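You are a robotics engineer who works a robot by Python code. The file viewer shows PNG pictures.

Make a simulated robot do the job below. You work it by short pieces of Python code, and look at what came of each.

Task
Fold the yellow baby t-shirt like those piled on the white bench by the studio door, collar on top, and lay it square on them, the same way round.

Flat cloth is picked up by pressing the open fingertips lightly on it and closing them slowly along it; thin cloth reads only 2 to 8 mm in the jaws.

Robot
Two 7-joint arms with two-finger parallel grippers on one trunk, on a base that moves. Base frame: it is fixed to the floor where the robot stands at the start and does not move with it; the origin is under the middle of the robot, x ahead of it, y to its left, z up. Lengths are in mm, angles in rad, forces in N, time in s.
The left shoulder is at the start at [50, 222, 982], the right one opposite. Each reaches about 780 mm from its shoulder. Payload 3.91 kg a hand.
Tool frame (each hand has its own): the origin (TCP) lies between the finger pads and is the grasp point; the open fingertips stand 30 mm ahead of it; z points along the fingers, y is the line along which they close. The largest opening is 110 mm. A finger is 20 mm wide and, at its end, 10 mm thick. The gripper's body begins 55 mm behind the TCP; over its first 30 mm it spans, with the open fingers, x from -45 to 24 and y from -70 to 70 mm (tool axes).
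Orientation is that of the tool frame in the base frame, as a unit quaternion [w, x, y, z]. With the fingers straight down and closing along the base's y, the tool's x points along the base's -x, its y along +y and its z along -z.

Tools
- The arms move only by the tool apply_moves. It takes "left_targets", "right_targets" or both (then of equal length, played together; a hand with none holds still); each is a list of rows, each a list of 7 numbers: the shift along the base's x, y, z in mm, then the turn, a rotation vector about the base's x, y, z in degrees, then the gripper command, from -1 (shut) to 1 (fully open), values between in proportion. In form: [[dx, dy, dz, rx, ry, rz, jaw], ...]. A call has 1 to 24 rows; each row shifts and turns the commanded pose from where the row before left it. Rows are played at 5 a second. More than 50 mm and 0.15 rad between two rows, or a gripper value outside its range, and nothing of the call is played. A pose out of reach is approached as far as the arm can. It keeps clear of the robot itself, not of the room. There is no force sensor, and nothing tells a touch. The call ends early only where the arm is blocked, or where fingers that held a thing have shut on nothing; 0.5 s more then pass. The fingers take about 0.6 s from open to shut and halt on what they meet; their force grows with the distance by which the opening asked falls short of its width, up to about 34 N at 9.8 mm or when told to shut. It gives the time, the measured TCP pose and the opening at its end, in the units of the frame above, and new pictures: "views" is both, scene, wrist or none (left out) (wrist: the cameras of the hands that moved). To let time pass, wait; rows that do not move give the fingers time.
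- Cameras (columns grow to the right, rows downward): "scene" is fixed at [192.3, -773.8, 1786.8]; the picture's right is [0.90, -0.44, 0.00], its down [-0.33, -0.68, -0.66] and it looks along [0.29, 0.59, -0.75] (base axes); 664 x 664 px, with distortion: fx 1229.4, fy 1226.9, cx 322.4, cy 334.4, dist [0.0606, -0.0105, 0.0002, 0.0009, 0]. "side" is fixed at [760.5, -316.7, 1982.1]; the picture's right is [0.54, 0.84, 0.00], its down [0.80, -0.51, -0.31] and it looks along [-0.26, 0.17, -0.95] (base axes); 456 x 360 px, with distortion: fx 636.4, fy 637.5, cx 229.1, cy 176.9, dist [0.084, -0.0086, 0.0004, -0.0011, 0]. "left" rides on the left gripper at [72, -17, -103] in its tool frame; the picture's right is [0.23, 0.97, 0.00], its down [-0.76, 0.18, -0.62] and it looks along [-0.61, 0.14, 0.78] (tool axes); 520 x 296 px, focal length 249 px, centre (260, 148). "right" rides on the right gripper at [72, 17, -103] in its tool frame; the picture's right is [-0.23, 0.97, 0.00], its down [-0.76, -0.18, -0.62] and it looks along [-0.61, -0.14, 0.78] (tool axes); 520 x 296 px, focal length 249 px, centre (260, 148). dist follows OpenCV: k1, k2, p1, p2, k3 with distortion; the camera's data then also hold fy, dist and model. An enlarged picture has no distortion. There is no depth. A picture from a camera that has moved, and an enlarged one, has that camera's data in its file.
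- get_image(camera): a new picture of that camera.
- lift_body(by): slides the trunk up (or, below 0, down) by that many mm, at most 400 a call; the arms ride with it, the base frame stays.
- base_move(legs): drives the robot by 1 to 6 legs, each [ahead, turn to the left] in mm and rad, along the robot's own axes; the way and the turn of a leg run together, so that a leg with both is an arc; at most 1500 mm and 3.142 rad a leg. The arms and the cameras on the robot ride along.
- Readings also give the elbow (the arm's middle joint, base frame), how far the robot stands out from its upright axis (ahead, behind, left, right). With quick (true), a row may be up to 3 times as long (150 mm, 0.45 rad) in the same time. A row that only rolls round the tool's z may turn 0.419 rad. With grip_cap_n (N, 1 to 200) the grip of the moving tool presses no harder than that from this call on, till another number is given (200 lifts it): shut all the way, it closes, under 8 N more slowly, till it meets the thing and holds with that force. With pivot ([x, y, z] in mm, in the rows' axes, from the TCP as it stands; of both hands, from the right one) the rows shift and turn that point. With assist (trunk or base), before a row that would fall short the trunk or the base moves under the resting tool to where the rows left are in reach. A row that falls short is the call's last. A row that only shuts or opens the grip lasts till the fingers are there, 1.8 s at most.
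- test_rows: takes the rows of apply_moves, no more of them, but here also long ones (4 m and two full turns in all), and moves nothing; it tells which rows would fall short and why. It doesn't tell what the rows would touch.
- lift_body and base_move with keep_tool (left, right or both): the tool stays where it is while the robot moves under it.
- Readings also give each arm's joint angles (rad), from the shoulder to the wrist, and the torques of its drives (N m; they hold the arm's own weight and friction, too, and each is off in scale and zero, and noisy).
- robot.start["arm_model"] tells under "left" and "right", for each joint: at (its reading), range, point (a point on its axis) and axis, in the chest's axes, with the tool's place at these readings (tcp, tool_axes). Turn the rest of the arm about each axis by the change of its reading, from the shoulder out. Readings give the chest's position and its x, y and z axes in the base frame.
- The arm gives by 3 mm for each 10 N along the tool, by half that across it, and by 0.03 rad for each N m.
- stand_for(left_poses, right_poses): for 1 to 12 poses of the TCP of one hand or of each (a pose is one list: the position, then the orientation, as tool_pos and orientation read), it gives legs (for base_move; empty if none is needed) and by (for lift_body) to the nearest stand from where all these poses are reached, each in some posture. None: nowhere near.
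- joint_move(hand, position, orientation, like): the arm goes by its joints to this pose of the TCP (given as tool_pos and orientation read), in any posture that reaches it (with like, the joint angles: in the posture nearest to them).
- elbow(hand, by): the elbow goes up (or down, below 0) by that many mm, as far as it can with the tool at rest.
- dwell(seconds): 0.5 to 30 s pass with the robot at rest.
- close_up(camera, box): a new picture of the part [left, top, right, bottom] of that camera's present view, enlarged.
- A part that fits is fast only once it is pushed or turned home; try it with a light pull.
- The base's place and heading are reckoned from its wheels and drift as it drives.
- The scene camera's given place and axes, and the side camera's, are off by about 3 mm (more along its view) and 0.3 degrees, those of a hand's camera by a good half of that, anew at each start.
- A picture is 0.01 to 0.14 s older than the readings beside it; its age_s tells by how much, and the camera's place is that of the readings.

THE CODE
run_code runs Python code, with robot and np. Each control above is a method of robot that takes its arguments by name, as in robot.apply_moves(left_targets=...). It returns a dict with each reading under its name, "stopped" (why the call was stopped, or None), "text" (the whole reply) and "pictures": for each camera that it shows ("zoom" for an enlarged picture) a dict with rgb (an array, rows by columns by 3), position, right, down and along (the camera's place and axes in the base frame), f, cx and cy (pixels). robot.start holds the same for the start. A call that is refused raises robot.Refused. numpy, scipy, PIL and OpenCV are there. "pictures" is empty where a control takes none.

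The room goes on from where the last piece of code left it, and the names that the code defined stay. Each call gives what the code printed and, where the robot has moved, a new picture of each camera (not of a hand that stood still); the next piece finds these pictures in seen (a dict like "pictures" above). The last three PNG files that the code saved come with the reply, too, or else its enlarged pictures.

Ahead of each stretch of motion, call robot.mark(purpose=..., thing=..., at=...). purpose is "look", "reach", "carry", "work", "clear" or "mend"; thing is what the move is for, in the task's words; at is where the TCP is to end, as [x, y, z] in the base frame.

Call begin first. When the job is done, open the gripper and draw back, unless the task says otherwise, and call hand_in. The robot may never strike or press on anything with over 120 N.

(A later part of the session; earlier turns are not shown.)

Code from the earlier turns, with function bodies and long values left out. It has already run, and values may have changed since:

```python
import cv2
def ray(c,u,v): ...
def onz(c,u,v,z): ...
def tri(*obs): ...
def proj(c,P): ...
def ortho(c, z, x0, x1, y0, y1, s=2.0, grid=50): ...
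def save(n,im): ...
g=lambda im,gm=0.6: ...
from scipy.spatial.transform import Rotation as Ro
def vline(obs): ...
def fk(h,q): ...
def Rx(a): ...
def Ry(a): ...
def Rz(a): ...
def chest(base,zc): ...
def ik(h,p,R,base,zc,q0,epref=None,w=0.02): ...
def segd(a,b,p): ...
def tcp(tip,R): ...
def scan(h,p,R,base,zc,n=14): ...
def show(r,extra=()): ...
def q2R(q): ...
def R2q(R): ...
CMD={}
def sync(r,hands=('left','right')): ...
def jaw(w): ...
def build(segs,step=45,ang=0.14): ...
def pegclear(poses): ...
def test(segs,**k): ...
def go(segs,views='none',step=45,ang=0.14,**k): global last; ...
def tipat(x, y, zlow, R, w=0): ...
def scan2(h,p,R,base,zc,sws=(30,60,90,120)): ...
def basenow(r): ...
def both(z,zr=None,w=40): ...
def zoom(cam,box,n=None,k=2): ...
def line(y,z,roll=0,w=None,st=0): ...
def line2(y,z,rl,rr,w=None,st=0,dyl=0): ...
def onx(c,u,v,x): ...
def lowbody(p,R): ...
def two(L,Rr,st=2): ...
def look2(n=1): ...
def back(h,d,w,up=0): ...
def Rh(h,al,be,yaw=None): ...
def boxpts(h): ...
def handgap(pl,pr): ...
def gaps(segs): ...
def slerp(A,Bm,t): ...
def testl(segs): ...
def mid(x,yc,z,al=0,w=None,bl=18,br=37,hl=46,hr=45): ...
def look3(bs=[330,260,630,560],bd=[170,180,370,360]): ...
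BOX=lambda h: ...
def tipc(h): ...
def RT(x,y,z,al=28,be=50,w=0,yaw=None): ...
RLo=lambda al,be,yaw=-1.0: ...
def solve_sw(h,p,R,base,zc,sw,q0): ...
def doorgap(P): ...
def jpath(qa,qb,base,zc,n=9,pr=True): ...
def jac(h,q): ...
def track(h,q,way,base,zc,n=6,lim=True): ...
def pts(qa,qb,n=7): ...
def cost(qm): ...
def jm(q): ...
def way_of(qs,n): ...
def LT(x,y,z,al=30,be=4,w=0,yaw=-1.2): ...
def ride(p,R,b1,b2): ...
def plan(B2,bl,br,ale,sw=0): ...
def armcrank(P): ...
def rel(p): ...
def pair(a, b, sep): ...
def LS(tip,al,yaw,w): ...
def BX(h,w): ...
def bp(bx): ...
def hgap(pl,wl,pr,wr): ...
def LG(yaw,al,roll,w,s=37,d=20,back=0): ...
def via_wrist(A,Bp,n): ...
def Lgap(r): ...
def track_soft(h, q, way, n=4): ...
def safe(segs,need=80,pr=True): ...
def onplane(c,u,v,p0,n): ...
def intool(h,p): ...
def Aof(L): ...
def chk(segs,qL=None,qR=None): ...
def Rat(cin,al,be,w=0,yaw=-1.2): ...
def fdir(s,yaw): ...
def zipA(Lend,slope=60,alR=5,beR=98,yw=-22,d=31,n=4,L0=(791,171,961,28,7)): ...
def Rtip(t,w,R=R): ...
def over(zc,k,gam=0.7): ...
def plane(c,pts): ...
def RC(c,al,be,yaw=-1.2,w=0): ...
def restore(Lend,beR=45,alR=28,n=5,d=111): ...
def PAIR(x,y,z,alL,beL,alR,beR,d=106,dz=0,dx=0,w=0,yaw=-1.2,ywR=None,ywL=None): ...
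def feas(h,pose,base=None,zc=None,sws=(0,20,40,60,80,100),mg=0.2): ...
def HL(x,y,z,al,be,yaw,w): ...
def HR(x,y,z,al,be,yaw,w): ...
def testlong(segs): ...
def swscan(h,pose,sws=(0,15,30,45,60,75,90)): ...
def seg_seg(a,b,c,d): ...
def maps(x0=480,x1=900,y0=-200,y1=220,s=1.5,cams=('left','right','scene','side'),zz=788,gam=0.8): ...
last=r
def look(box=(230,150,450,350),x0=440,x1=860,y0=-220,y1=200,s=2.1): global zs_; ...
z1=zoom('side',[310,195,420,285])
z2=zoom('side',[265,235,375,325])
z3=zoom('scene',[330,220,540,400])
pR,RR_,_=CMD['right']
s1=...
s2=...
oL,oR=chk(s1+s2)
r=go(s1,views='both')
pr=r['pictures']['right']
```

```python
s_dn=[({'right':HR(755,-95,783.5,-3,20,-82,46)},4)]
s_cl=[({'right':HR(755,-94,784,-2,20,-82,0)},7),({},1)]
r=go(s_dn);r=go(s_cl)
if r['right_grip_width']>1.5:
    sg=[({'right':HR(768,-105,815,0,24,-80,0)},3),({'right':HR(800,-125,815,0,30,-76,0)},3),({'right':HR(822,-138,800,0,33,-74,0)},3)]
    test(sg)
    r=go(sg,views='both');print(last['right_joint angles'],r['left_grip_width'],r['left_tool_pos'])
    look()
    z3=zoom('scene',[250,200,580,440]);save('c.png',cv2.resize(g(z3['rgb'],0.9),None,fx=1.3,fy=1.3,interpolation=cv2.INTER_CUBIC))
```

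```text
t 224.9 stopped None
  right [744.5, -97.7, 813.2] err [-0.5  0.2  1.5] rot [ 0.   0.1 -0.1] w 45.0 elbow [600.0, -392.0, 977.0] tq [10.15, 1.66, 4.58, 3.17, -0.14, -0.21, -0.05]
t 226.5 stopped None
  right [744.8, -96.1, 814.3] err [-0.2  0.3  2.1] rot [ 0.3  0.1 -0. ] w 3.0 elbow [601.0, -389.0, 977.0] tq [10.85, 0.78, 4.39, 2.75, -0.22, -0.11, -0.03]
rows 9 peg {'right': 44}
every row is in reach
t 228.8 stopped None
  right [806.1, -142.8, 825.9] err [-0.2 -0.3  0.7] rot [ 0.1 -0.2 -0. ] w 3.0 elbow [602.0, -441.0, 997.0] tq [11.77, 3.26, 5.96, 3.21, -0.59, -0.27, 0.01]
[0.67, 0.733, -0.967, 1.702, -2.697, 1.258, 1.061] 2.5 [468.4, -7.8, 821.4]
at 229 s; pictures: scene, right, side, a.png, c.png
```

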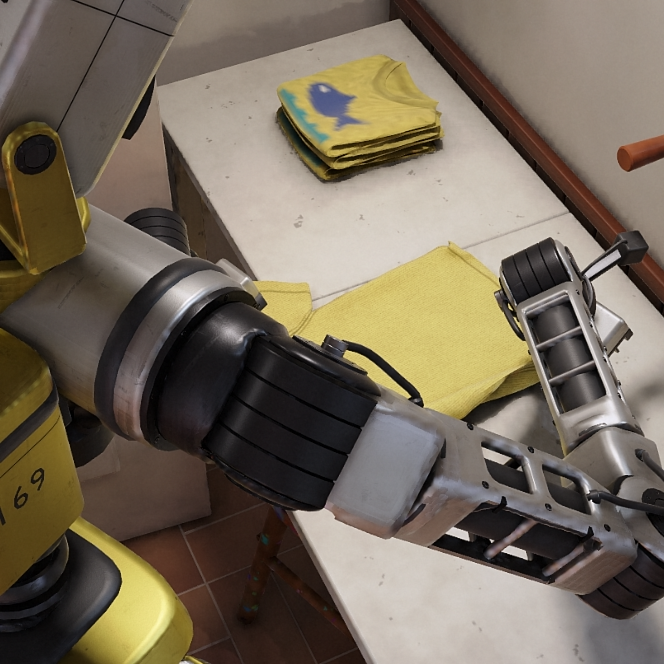

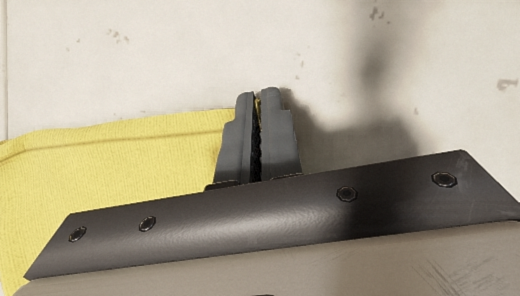

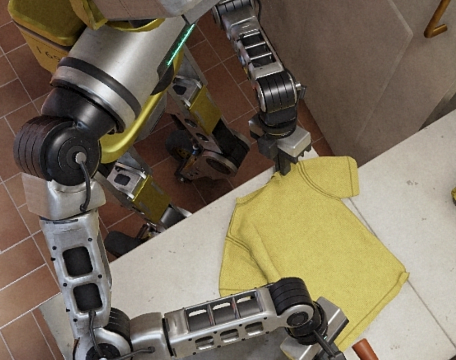

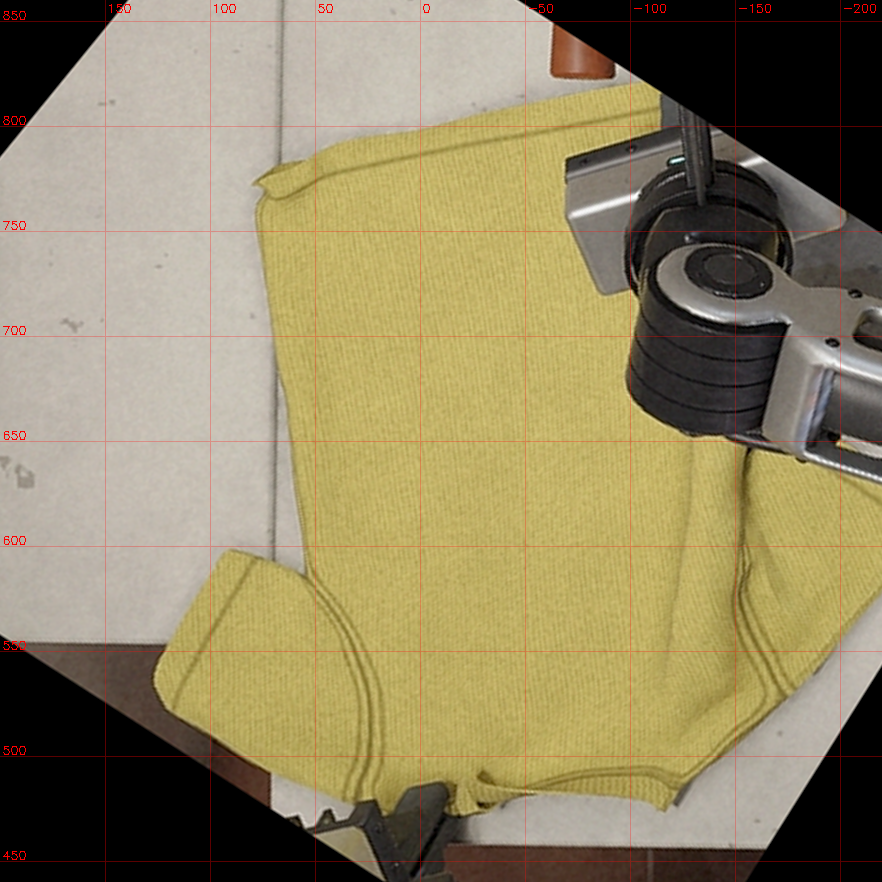

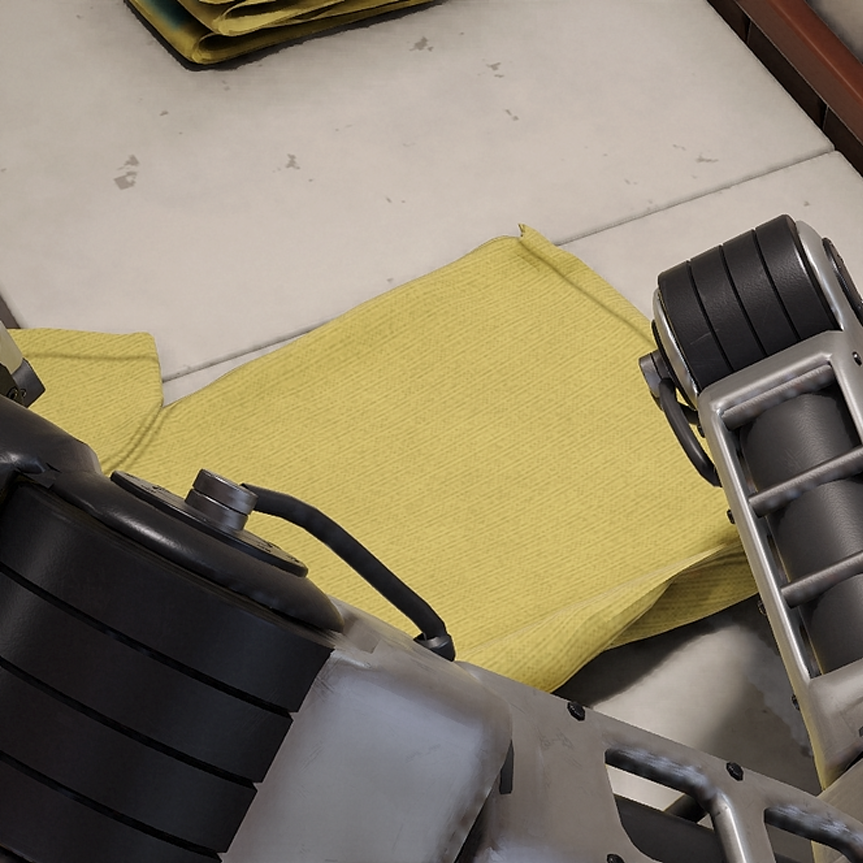

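```python
sg=[({'right':HR(816,-120,824,6,32,-76,0)},3),({'right':HR(806,-94,814,14,30,-78,0)},3),({'right':HR(801,-82,795,20,28,-78,0)},3)]
chk(sg);test(sg)
robot.mark(purpose='work',thing='yellow baby t-shirt (fold the right side in at the hem)',at=[786,-76,820])
r=go(sg,views='both');print(last['right_joint angles'])
pr=r['pictures']['right'];save('b.png',cv2.resize(g(pr['rgb'],0.8),None,fx=2,fy=2,interpolation=cv2.INTER_CUBIC))
look(box=(200,150,450,360),y0=-280,s=1.9)
z3=zoom('scene',[400,230,600,430]);save('c.png',cv2.resize(g(z3['rgb'],0.9),None,fx=1.3,fy=1.3,interpolation=cv2.INTER_CUBIC))
```

```text
L [-0.04  0.18 -0.72  2.23  0.09 -1.73 -1.03] el [154.  80. 877.] door (308, 374) m 0 | R [ 0.76  0.63 -1.01  1.68 -2.73  1.47  1.07] crank 124 peg 31 m 0 low 864.6 hg (289, 171)
L [-0.04  0.18 -0.72  2.23  0.09 -1.73 -1.03] el [154.  80. 877.] door (308, 374) m 0 | R [ 0.83  0.46 -1.09  1.53 -2.8   1.62  1.08] crank 147 peg 56 m 0 low 846.4 hg (268, 134)
L [-0.04  0.18 -0.72  2.23  0.09 -1.73 -1.03] el [154.  80. 877.] door (308, 374) m 0 | R [ 0.86  0.35 -1.14  1.38 -2.83  1.66  1.06] crank 164 peg 84 m 0 low 821.4 hg (257, 119)
rows 9 peg {'right': 31}
every row is in reach
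t 231.9 stopped None
  right [785.2, -76.4, 820.1] err [-0.1 -0.3  0.2] rot [0.3 0.1 0.1] w 3.0 elbow [633.0, -320.0, 1019.0] tq [13.47, -0.82, 5.17, 2.16, -0.55, 0.01, 0.0]
[0.979, 0.391, -1.33, 1.381, -2.674, 1.609, 1.166]
at 232 s; pictures: scene, right, side, b.png, a.png, c.png
```

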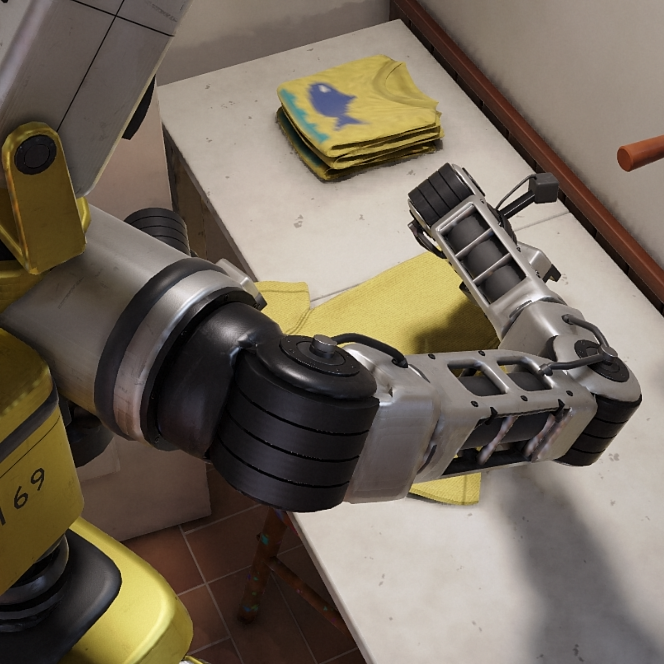

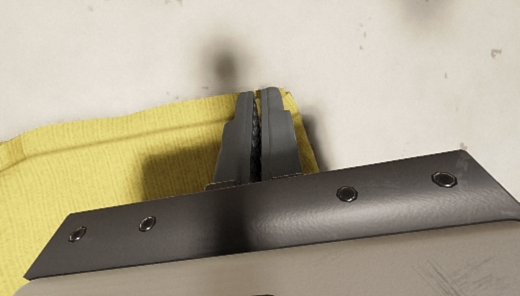

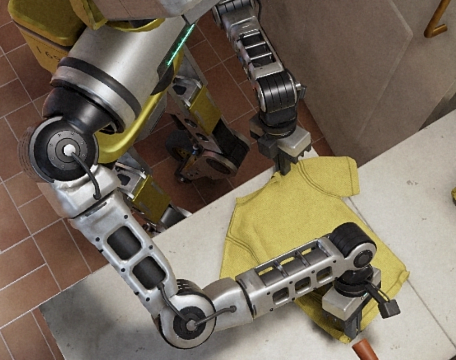

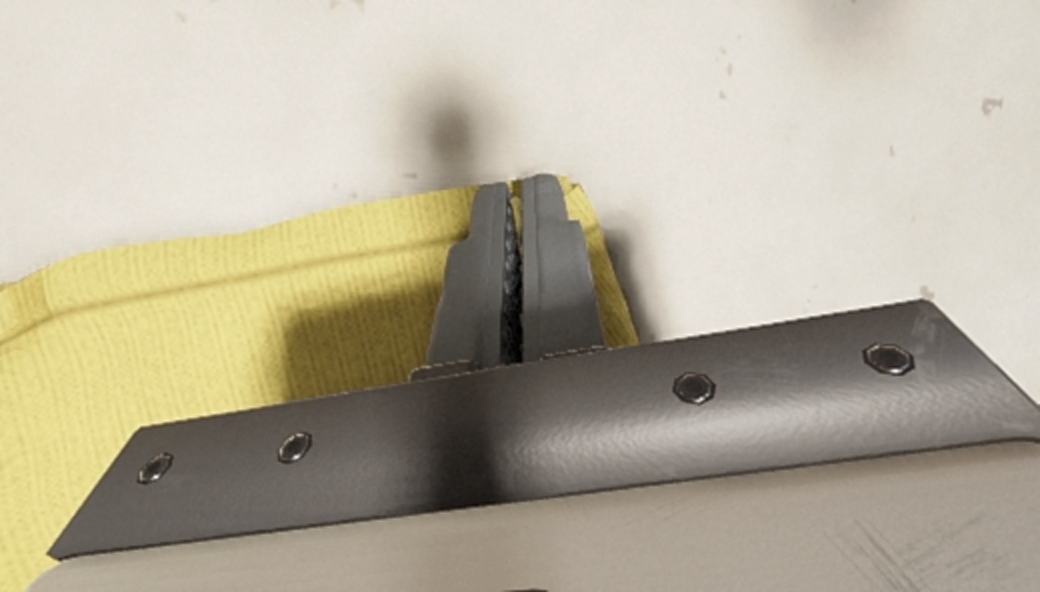

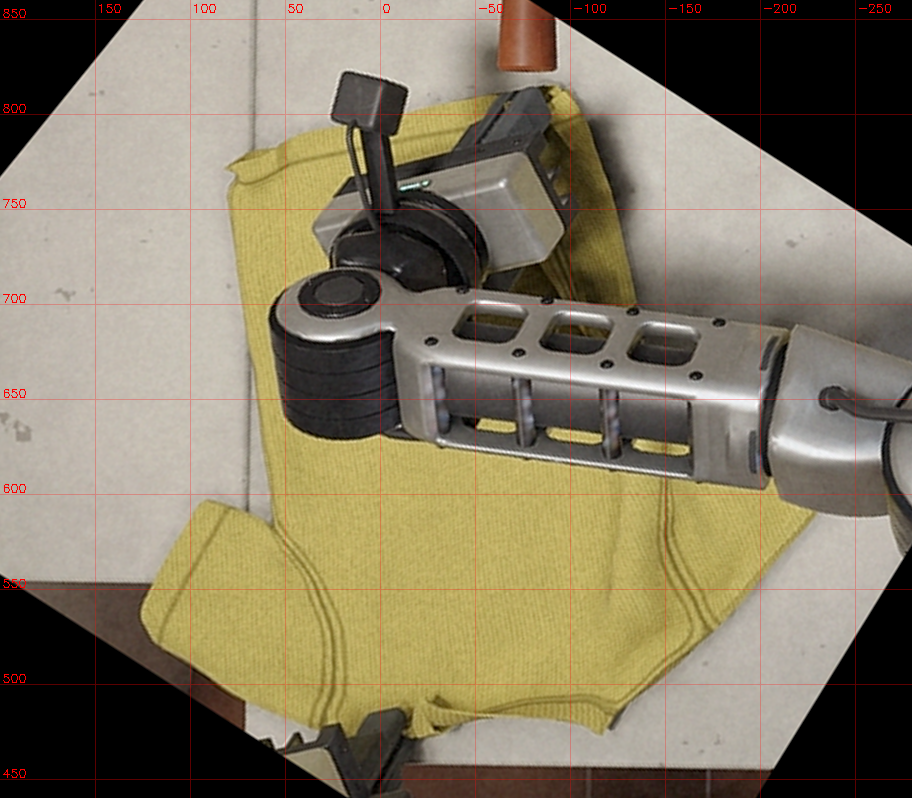

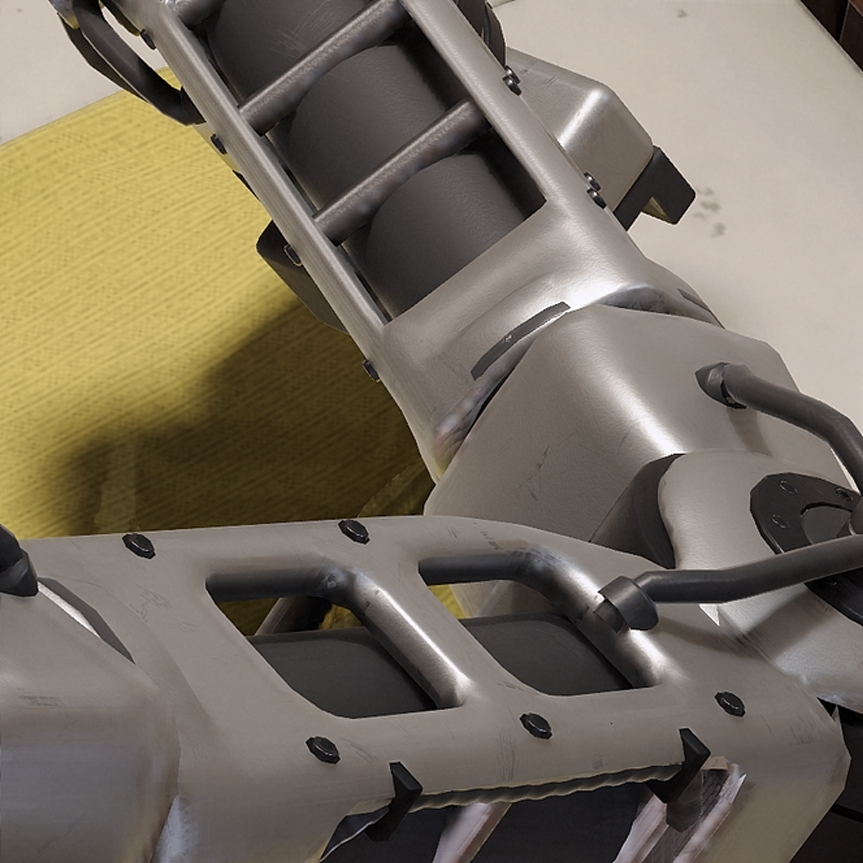

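```python
def PZ(x,y,z,yaw,tilt=0,tdir=0,w=0,al=0):
    """tip centre; closing axis at yaw (camera at yaw+90); fingers lean toward tdir; al tips the closing axis (+: finger on the yaw side higher)"""
    d=np.array([np.cos(np.radians(tdir)),np.sin(np.radians(tdir)),0]);ax=np.cross([0,0,-1.],d)
    R=Ro.from_rotvec(ax*np.radians(tilt)).as_matrix()@Rh('right',al,0,yaw)
    return (np.array([x,y,z],float)-30*R[:,2],R,w)
def lows(P,w=None):
    p,R,ww=P;w=ww if w is None else w;t=p+30*R[:,2];o=[]
    for s in(-1,1):
        c=[t+a*R[:,0]+s*b*R[:,1] for a in(-9,9) for b in(w/2,w/2+8)];c=np.array(c);o.append(c[c[:,2].argmin()].round(1).tolist())
    return o
pR,RR_,_=CMD['right'];pL,RL,_=CMD['left']
s1=[({'right':(pR,RR_,18),'left':(pL,RL,24)},1),({'right':back('right',45,24),'left':back('left',45,30)},3),
    ({'right':PZ(720,-140,855,-62,12,20,40),'left':PZ(530,55,850,-50,22,10,40)},8),({'right':PZ(628,-196,828,-42,4,48,44),'left':PZ(570,108,830,-122,20,-32,44)},9)]
oL,oR=chk(s1);print([o[1][3].round().tolist() for o in oR]);test(s1)
print(swscan('left',s1[-1][0]['left']));print(swscan('left',PZ(575,108,783,-122,20,-32,44)));print(swscan('left',PZ(575,-110,795,-60,20,10,44)))
```

```text
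L [-0.04  0.18 -0.72  2.23  0.09 -1.73 -1.03] el [154.  80. 877.] door (308, 374) m 0 | R [ 0.98  0.39 -1.33  1.38 -2.68  1.61  1.17] crank 157 peg 84 m 0 low 821.4 hg (246, 119)
L [ 0.5   0.53 -1.17  2.37  0.49 -1.71 -0.41] el [225. 224. 942.] door (229, 327) m 0 | R [ 1.01  0.39 -1.31  1.5  -2.65  1.75  1.2 ] crank 163 peg 84 m 0 low 858.7 hg (233, 110)
L [ 0.93  0.59 -1.37  2.19  0.68 -1.57 -1.46] el [ 282.  274. 1021.] door (156, 254) m 0 | R [ 0.9   0.79 -1.07  1.92 -2.2   1.61  0.97] crank 139 peg 28 m 0 low 926.8 hg (199, 136)
L [ 1.9   0.44 -2.49  1.88  1.51 -0.42 -2.8 ] el [ 348.  270. 1245.] door (94, 182) m 0 | R [ 0.77  0.98 -1.13  2.19 -2.11  1.55  0.76] crank 209 peg 114 m 0 low 909.7 hg (242, 195)
[[633.0, -319.0, 1018.0], [638.0, -317.0, 1027.0], [631.0, -439.0, 1041.0], [607.0, -496.0, 1048.0]]
rows 22 peg {'left': 286, 'right': 27}
every row is in reach
0:j7 0.03 g98 X | 15:j7 0.03 g98 X | 30:j7 0.03 g98 X | 45:j7 0.03 g98 X | 60:j7 0.03 g98 X | 75:j7 0.03 g98 X | 90:j7 0.03 g98
0:j7 0.03 g97 X | 15:j7 0.03 g97 X | 30:j7 0.03 g97 X | 45:j7 0.03 g96 X | 60:j7 0.03 g96 X | 75:j7 0.03 g96 X | 90:j7 0.03 g96
0:j2 0.17 g367 | 15:j6 0.25 g312 | 30:j6 0.26 g261 | 45:j6 0.32 g217 | 60:j2 0.42 g185 | 75:j2 0.40 g169 | 90:j2 0.35 g170
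at 232 s; pictures: scene, side
```

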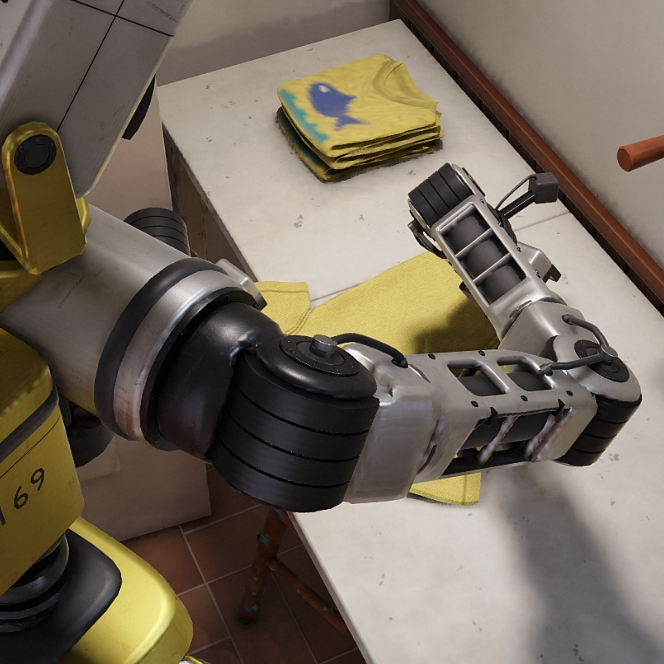

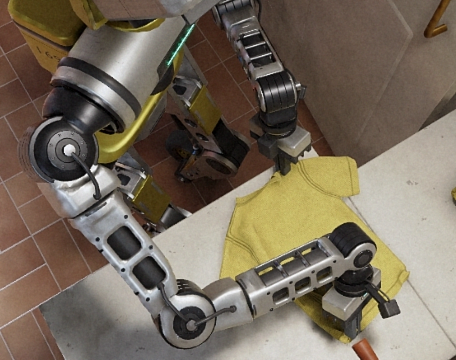

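```python
s1=[({'right':(pR,RR_,18),'left':(pL,RL,24)},1),({'right':back('right',40,24),'left':back('left',40,30)},3),
    ({'right':PZ(715,-135,845,-62,16,15,40),'left':PZ(525,50,840,38,24,5,40)},6),({'right':PZ(628,-196,828,-42,4,48,44),'left':PZ(570,106,826,60,22,-20,44)},6)]
oL,oR=chk(s1);test(s1)
print(swscan('left',PZ(575,108,783,60,20,-30,44)));print(swscan('left',PZ(575,-110,795,110,25,0,44)))
if safe(s1):
    robot.mark(purpose='reach',thing='yellow baby t-shirt (sleeve cuffs)',at=[627,-198,858])
    r=go(s1,views='both');Lgap(last);print(last['right_joint angles'])
    pr=r['pictures']['right'];pl=r['pictures']['left']
    save('b.png',g(np.hstack([ortho(pr,784,540,720,-270,-90,s=3.5,grid=25),ortho(pl,782,490,670,10,190,s=3.5,grid=25)]),0.85))
    look(box=(200,150,450,360),y0=-280,s=1.9)
    z3=zoom('scene',[400,230,600,430]);save('c.png',cv2.resize(g(z3['rgb'],0.9),None,fx=1.3,fy=1.3,interpolation=cv2.INTER_CUBIC))
```

```text
L [-0.04  0.18 -0.72  2.23  0.09 -1.73 -1.03] el [154.  80. 877.] door (308, 374) m 0 | R [ 0.98  0.39 -1.33  1.38 -2.68  1.61  1.17] crank 157 peg 84 m 0 low 821.4 hg (246, 119)
L [ 0.45  0.51 -1.13  2.35  0.46 -1.72 -0.46] el [218. 215. 934.] door (238, 334) m 0 | R [ 1.01  0.39 -1.31  1.49 -2.65  1.73  1.19] crank 162 peg 84 m 0 low 854.6 hg (234, 111)
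L [ 0.46  0.47 -0.95  2.22  0.42 -1.7  -0.26] el [228. 212. 933.] door (217, 306) m 0 | R [ 0.88  0.78 -1.13  1.96 -2.3   1.59  1.03] crank 158 peg 45 m 0 low 910.2 hg (213, 152)
L [ 0.46  0.45 -0.67  1.94  0.69 -1.58 -0.19] el [231. 211. 934.] door (160, 224) m 0 | R [ 0.79  0.99 -1.16  2.19 -2.1   1.54  0.76] crank 209 peg 114 m 0 low 909.7 hg (239, 188)
rows 16 peg {'left': 315, 'right': 44}
every row is in reach
0:j6 0.25 g181 | 15:j6 0.32 g175 | 30:j6 0.43 g162 | 45:j6 0.56 g146 | 60:j6 0.71 g130 | 75:j4 0.73 g115 | 90:j4 0.73 g102
0:j2 0.23 g365 | 15:j2 0.34 g312 | 30:j6 0.37 g258 | 45:j6 0.42 g211 | 60:j2 0.48 g176 | 75:j2 0.46 g156 | 90:j2 0.40 g156
door [(308, 374), (238, 334), (217, 306), (160, 224)] j6 [-1.73, -1.72, -1.7, -1.58] miss 0 every row is in reach peg {'left': 315, 'right': 44}
t 236.2 stopped None
  left [559.7, 110.0, 853.7] err [ 0.3  0.2 -0.1] rot [0.1 0.1 0. ] w 44.5 elbow [254.0, 61.0, 886.0] tq [5.13, -0.98, -0.62, 4.68, 0.11, 0.36, -0.07]
  right [626.4, -198.5, 857.8] err [-0.2 -0.9 -0.1] rot [ 0.2 -0.  -0. ] w 43.0 elbow [622.0, -496.0, 1081.0] tq [9.17, 1.59, 5.34, 1.69, -0.02, -0.08, 0.02]
  L [0.218, -0.068, -0.199, 1.934, 0.208, -1.843, -0.721] door (187, 225)
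[0.986, 1.028, -1.388, 2.194, -2.051, 1.429, 0.819]
at 236 s; pictures: scene, right, left, side, b.png, a.png, c.png
```

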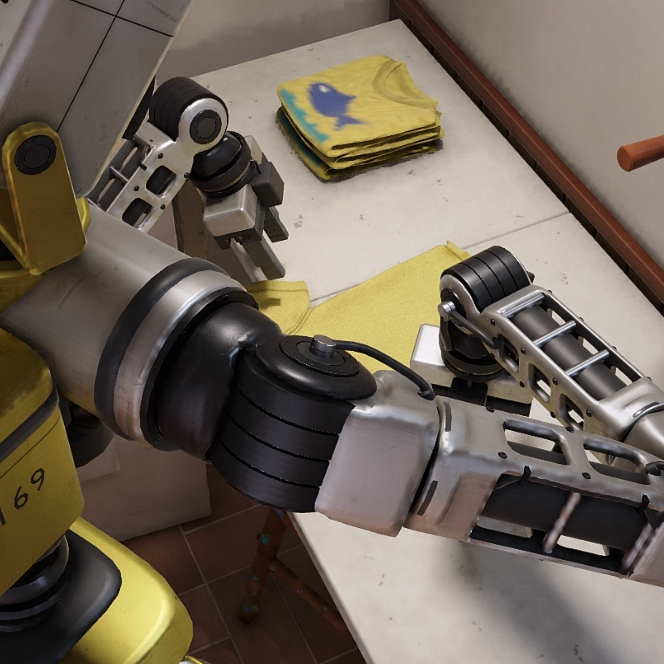

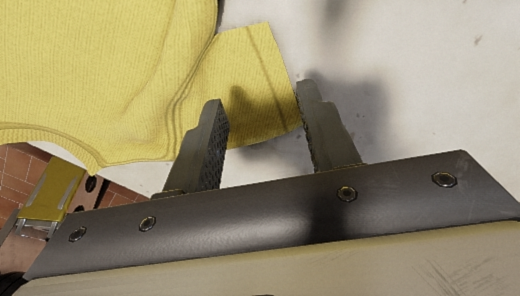

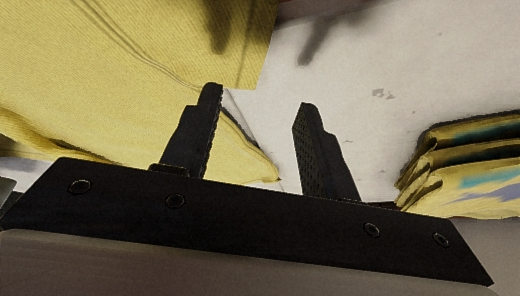

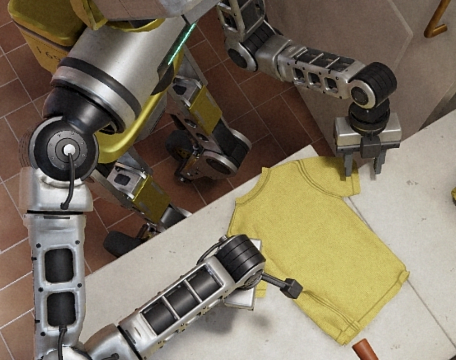

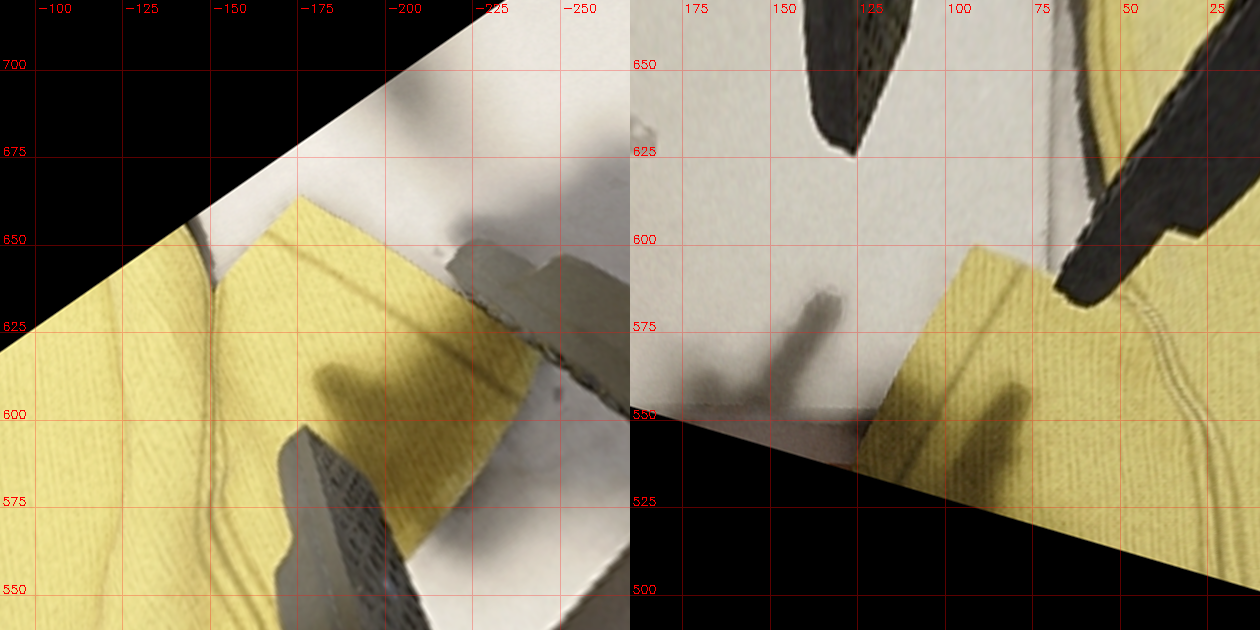

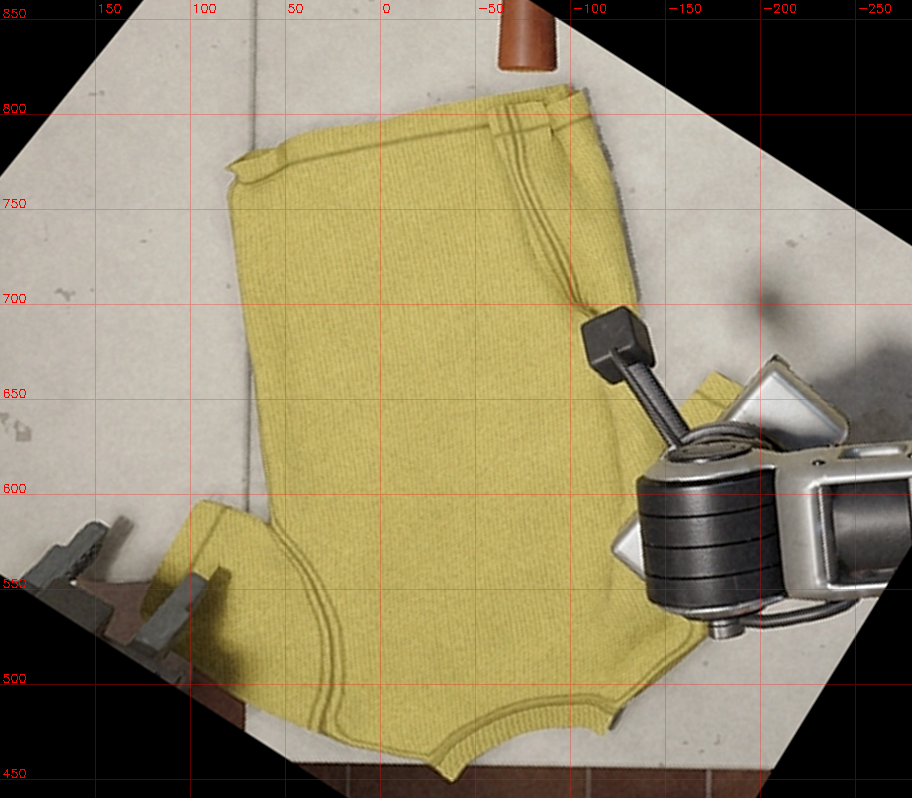

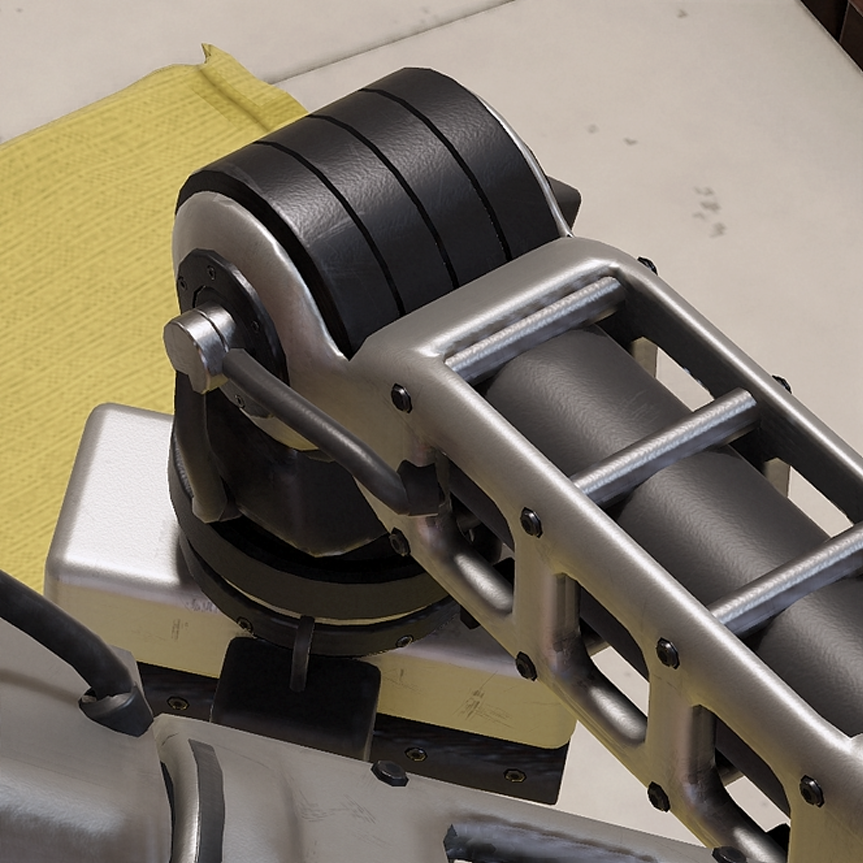

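```python
P0=PZ(630,-201,781.8,-32,0,0,44,al=-2);print(lows(P0))
sg=[({'right':PZ(624,-196,830,-45,3,45,0)},3),({'right':PZ(602,-145,868,-68,5,30,0)},4),({'right':PZ(586,-88,845,-88,6,10,0,al=6)},4),({'right':PZ(577,-47,797,-100,6,0,0,al=14)},4)]
chk([({'right':P0},3)]+sg)
robot.mark(purpose='work',thing='yellow baby t-shirt (fold the right sleeve in)',at=[574,-40,826])
r=go([({'right':P0},4)]);r=go([({'right':PZ(629,-200.5,782,-32,0,0,0,al=-1)},7),({},1)])
if r['right_grip_width']>1.5:
    r=go(sg,views='both');print(last['right_joint angles'])
    pr=r['pictures']['right'];save('b.png',cv2.resize(g(pr['rgb'],0.8),None,fx=2,fy=2,interpolation=cv2.INTER_CUBIC))
    look(box=(200,150,450,360),y0=-280,s=1.9)
```

```text
[[606.6, -197.0, 782.6], [650.7, -224.5, 780.8]]
L [ 0.22 -0.07 -0.2   1.94  0.21 -1.84 -0.72] el [253.  61. 886.] door (187, 225) m 0 | R [ 0.95  0.98 -1.45  2.04 -2.04  1.36  0.56] crank 198 peg 103 m 0 low 864.3 hg (247, 197)
L [ 0.22 -0.07 -0.2   1.94  0.21 -1.84 -0.72] el [253.  61. 886.] door (187, 225) m 0 | R [ 0.99  1.01 -1.38  2.19 -2.04  1.46  0.88] crank 210 peg 114 m 0 low 912.5 hg (253, 186)
L [ 0.22 -0.07 -0.2   1.94  0.21 -1.84 -0.72] el [253.  61. 886.] door (187, 225) m 0 | R [ 1.04  0.81 -1.32  2.22 -2.03  1.65  1.45] crank 229 peg 119 m 0 low 947.9 hg (205, 140)
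L [ 0.22 -0.07 -0.2   1.94  0.21 -1.84 -0.72] el [253.  61. 886.] door (187, 225) m 0 | R [ 1.03  0.49 -1.37  1.99 -2.11  1.82  1.88] crank 222 peg 151 m 0 low 918.2 hg (139, 60)
L [ 0.22 -0.07 -0.2   1.94  0.21 -1.84 -0.72] el [253.  61. 886.] door (187, 225) m 0 | R [ 0.99  0.24 -1.42  1.63 -2.13  1.85  2.02] crank 221 peg 188 m 0 low 858.9 hg (81, 11)
t 237.4 stopped None
  right [630.9, -202.0, 812.1] err [ 0.  -0.4  0.3] rot [ 0.3  0.1 -0.2] w 43.0 elbow [624.0, -486.0, 1071.0] tq [8.44, 2.6, 4.97, 2.54, -0.03, -0.03, 0.01]
t 239.1 stopped None
  right [629.8, -201.3, 812.9] err [ 0.4 -0.5  0.9] rot [0.3 0.1 0.3] w 4.0 elbow [625.0, -484.0, 1070.0] tq [8.28, 2.3, 4.76, 1.62, -0.09, -0.12, -0.01]
t 243.3 stopped None
  right [575.5, -40.8, 827.0] err [ 0.3 -0.9  0.9] rot [ 0.2 -0.2  0.2] w 4.0 elbow [635.0, -275.0, 1038.0] tq [12.57, -1.21, 5.8, 2.26, 0.1, 0.21, -0.04]
[1.093, 0.255, -1.543, 1.639, -2.028, 1.754, 2.068]
at 245 s; pictures: scene, right, side, b.png, a.png
```

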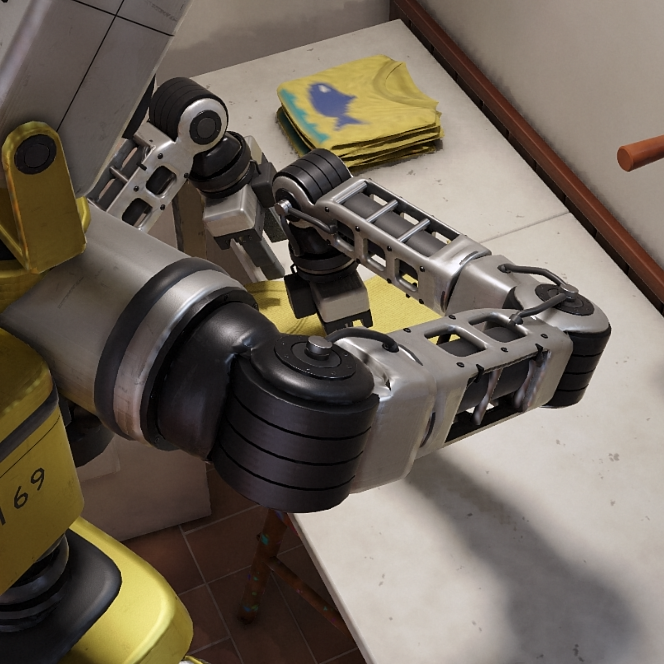

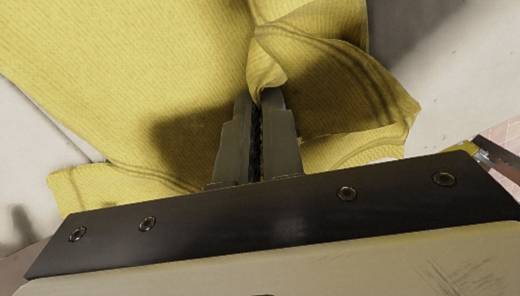

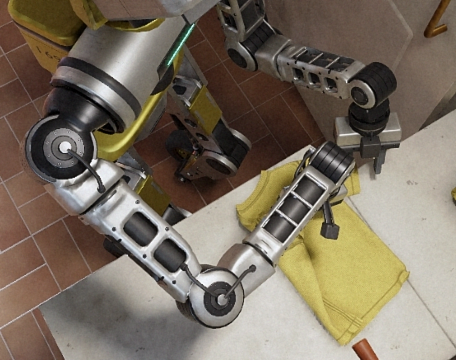

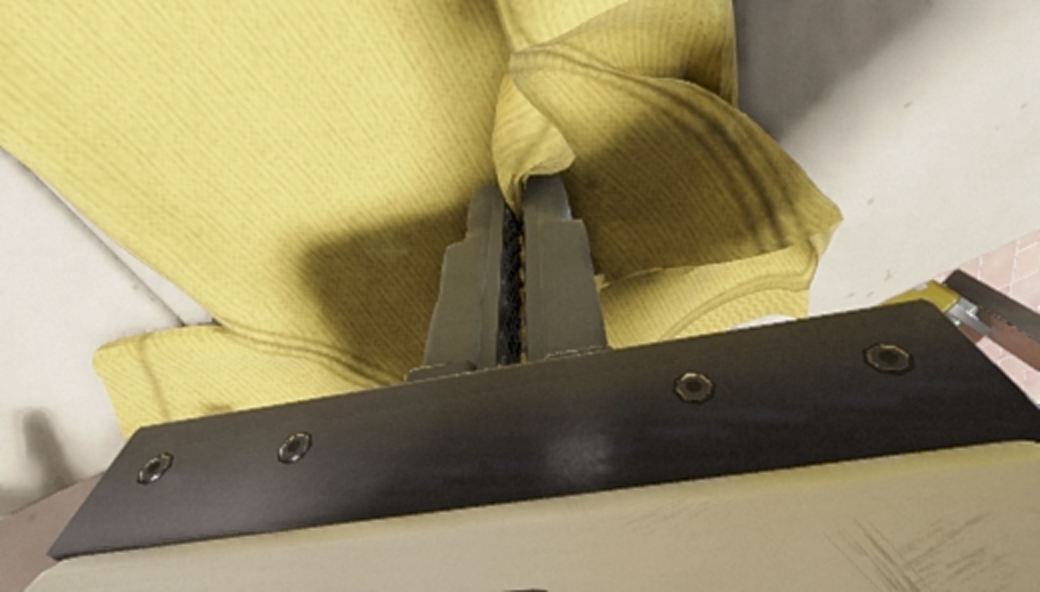

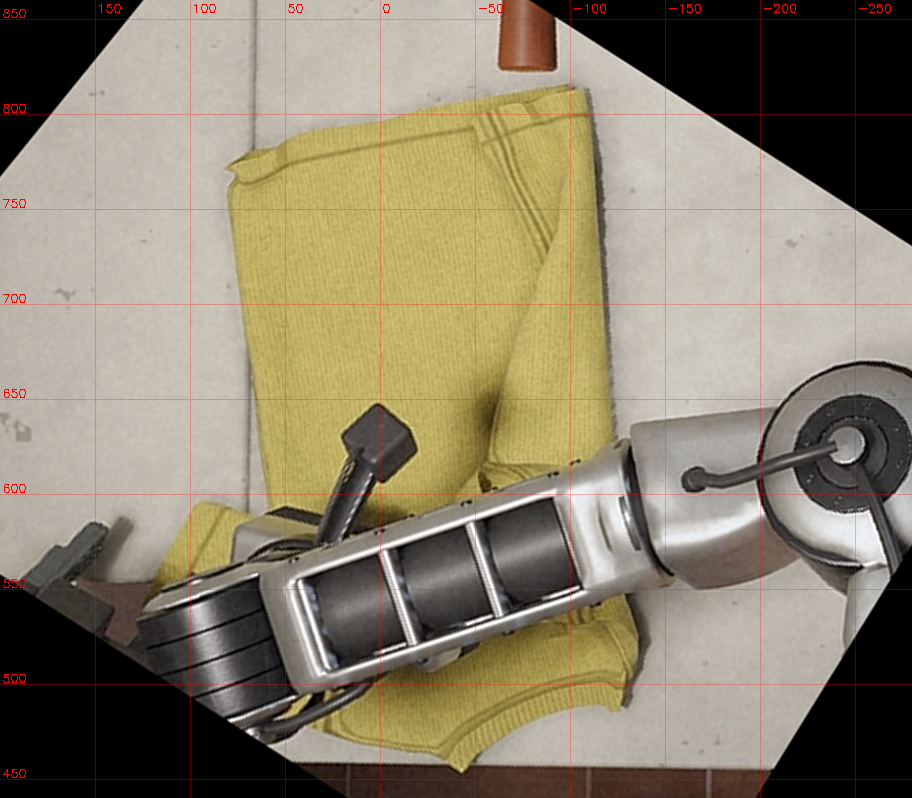

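```python
sg=[({'right':PZ(572,-85,860,-92,6,10,0,al=5)},3),({'right':PZ(566,-145,875,-80,5,20,0,al=-5)},3),({'right':PZ(564,-198,838,-68,4,30,0,al=-12)},4)]
chk(sg)
robot.mark(purpose='mend',thing='yellow baby t-shirt (right sleeve folded too far)',at=[566,-204,867])
r=go(sg,views='both');print(last['right_joint angles'])
pr=r['pictures']['right'];save('b.png',cv2.resize(g(pr['rgb'],0.8),None,fx=2,fy=2,interpolation=cv2.INTER_CUBIC))
look(box=(200,150,450,360),y0=-280,s=1.9)
```

```text
L [ 0.22 -0.07 -0.2   1.94  0.21 -1.84 -0.72] el [253.  61. 886.] door (187, 225) m 0 | R [ 1.15  0.49 -1.47  2.04 -2.    1.75  2.05] crank 221 peg 163 m 0 low 935.2 hg (137, 58)
L [ 0.22 -0.07 -0.2   1.94  0.21 -1.84 -0.72] el [253.  61. 886.] door (187, 225) m 0 | R [ 1.12  0.84 -1.43  2.36 -2.03  1.56  1.79] crank 262 peg 161 m 0 low 948.1 hg (203, 139)
L [ 0.22 -0.07 -0.2   1.94  0.21 -1.84 -0.72] el [253.  61. 886.] door (187, 225) m 0 | R [ 0.99  1.17 -1.49  2.42 -2.09  1.21  1.38] crank 270 peg 175 m 0 low 902.3 hg (252, 193)
t 247.1 stopped None
  right [564.6, -206.1, 867.6] err [ 0.  -1.3  0.4] rot [ 0.1  0.  -0.1] w 4.0 elbow [601.9, -533.0, 1099.0] tq [6.94, 1.71, 4.64, 2.61, 0.08, -0.25, -0.01]
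[0.967, 1.18, -1.471, 2.419, -2.094, 1.21, 1.37]
at 248 s; pictures: scene, right, side, b.png, a.png
```

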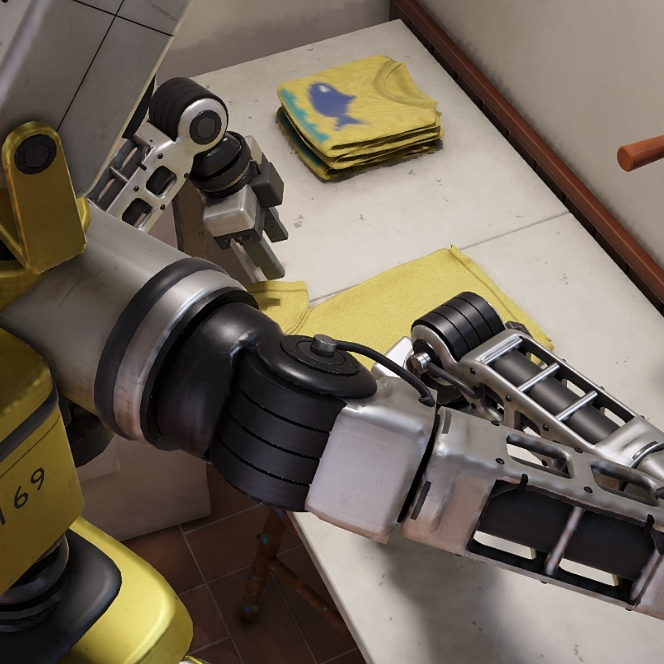

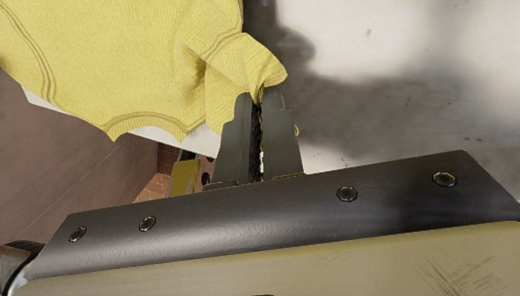

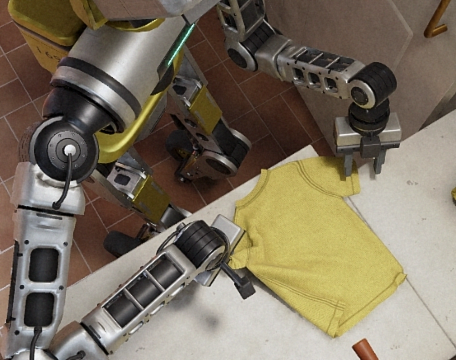

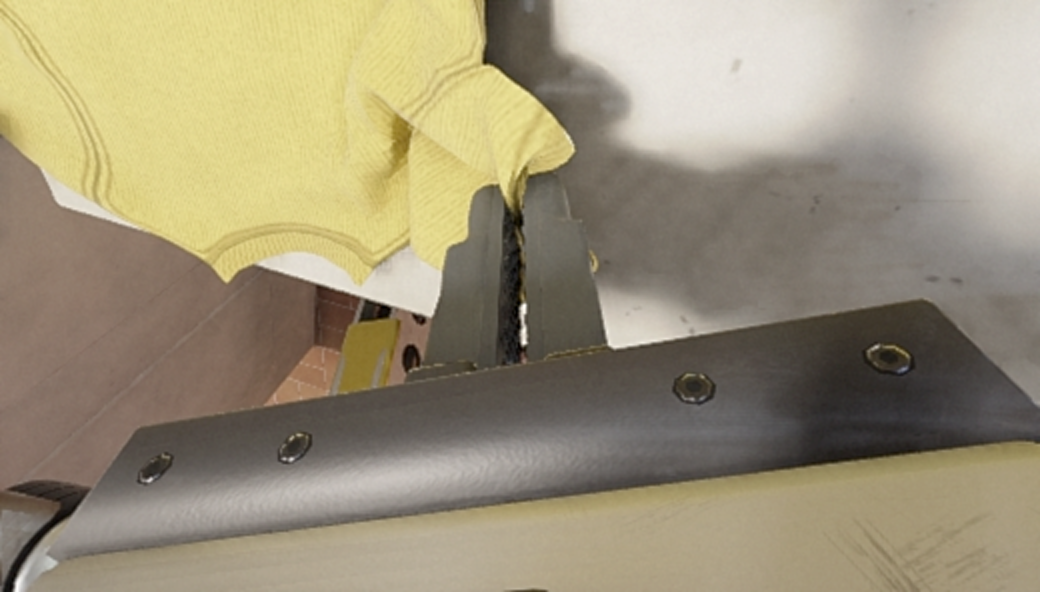

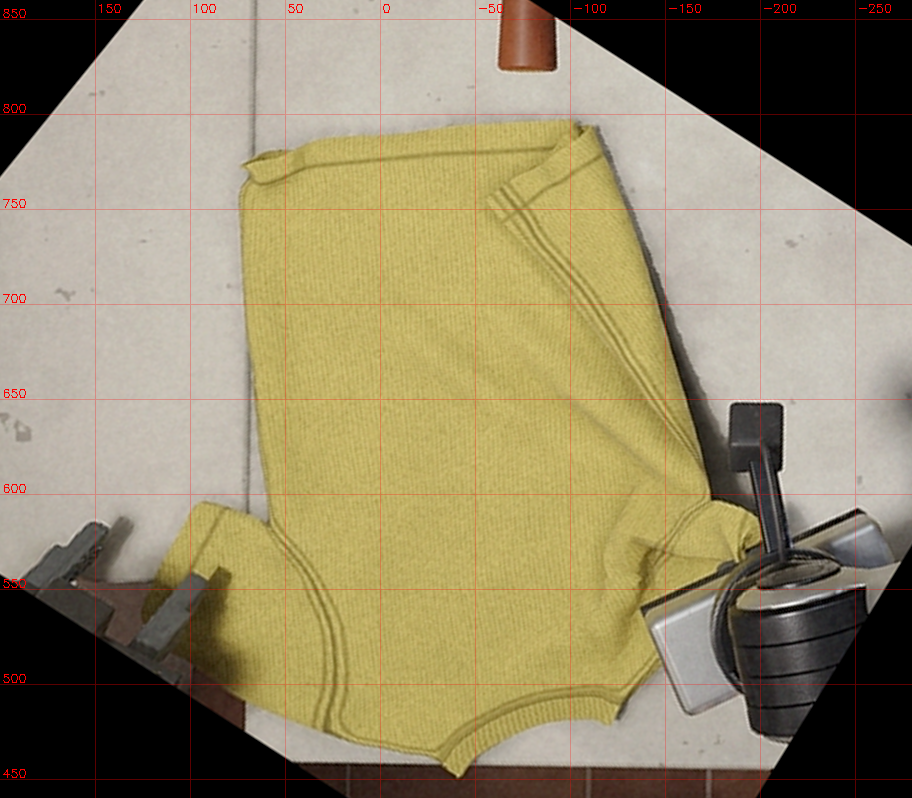

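```python
look()
```

```text
at 248 s; pictures: a.png
```

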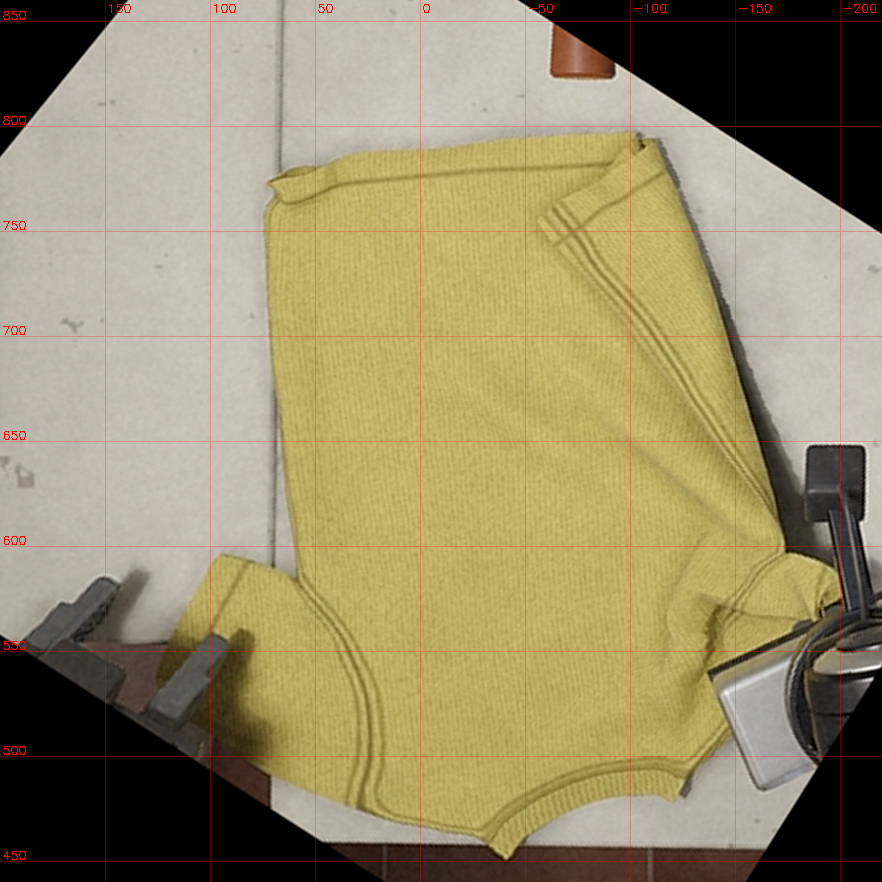

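```python
r=robot.get_image(camera='scene');save('b.png',r['pictures']['scene']['rgb'])
z=zoom('scene',[130,110,430,410],'c.png',k=1.5)
z2=zoom('side',[300,30,456,200],'a.png',k=1.5)
print({k:(v if k!='pictures' and k!='text' else None) for k,v in last.items()})
print(CMD)
```

```text
{'stopped': None, 'text': None, 'time': 247.1, 'left_tool_pos': [559.5, 109.9, 853.7], 'left_orientation': [0.189, 0.253, 0.949, -0.015], 'left_grip_width': 44.5, 'left_joint angles': [0.216, -0.066, -0.201, 1.934, 0.208, -1.841, -0.721], 'left_joint torques': [4.96, -1.65, -0.43, 3.92, 0.14, 0.25, -0.03], 'left_elbow': [253.0, 61.0, 887.0], 'right_tool_pos': [564.6, -206.1, 867.6], 'right_orientation': [-0.115, 0.975, 0.192, 0.013], 'right_grip_width': 4.0, 'right_joint angles': [0.967, 1.18, -1.471, 2.419, -2.094, 1.21, 1.37], 'right_joint torques': [6.94, 1.71, 4.64, 2.61, 0.08, -0.25, -0.01], 'right_elbow': [601.9, -533.0, 1099.0], "right joints allow a turn about the tool's z of": [1.745, -4.712], 'trunk travel left (down, up)': [-414.0, 68.0], 'robot x, y, heading': [232.1, -175.3, 0.489], 'stands out': [470.0, 290.0, 290.0, 550.0], 'chest position': [229.9, -176.7, 1172.3], 'chest axes': [[0.8811, 0.473, 0.0001], [-0.473, 0.8811, 0.0001], [0.0, -0.0001, 1.0]], 'pictures': None}
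{'left': [array([559.43954845, 109.84369002, 853.81551564]), array([[-0.79864014,  0.48811816,  0.35201505],
       [ 0.47547377,  0.87035004, -0.128123  ],
       [-0.36891548,  0.06504975, -0.92718385]]), 44], 'right': [array([ 564.56566131, -204.80559551,  867.21239287]), array([[ 0.92509479,  0.37926785, -0.01885538],
       [ 0.37340047, -0.89950526,  0.22685318],
       [ 0.06907761, -0.21690131, -0.97374643]]), 0]}
at 248 s; pictures: b.png, c.png, a.png
```

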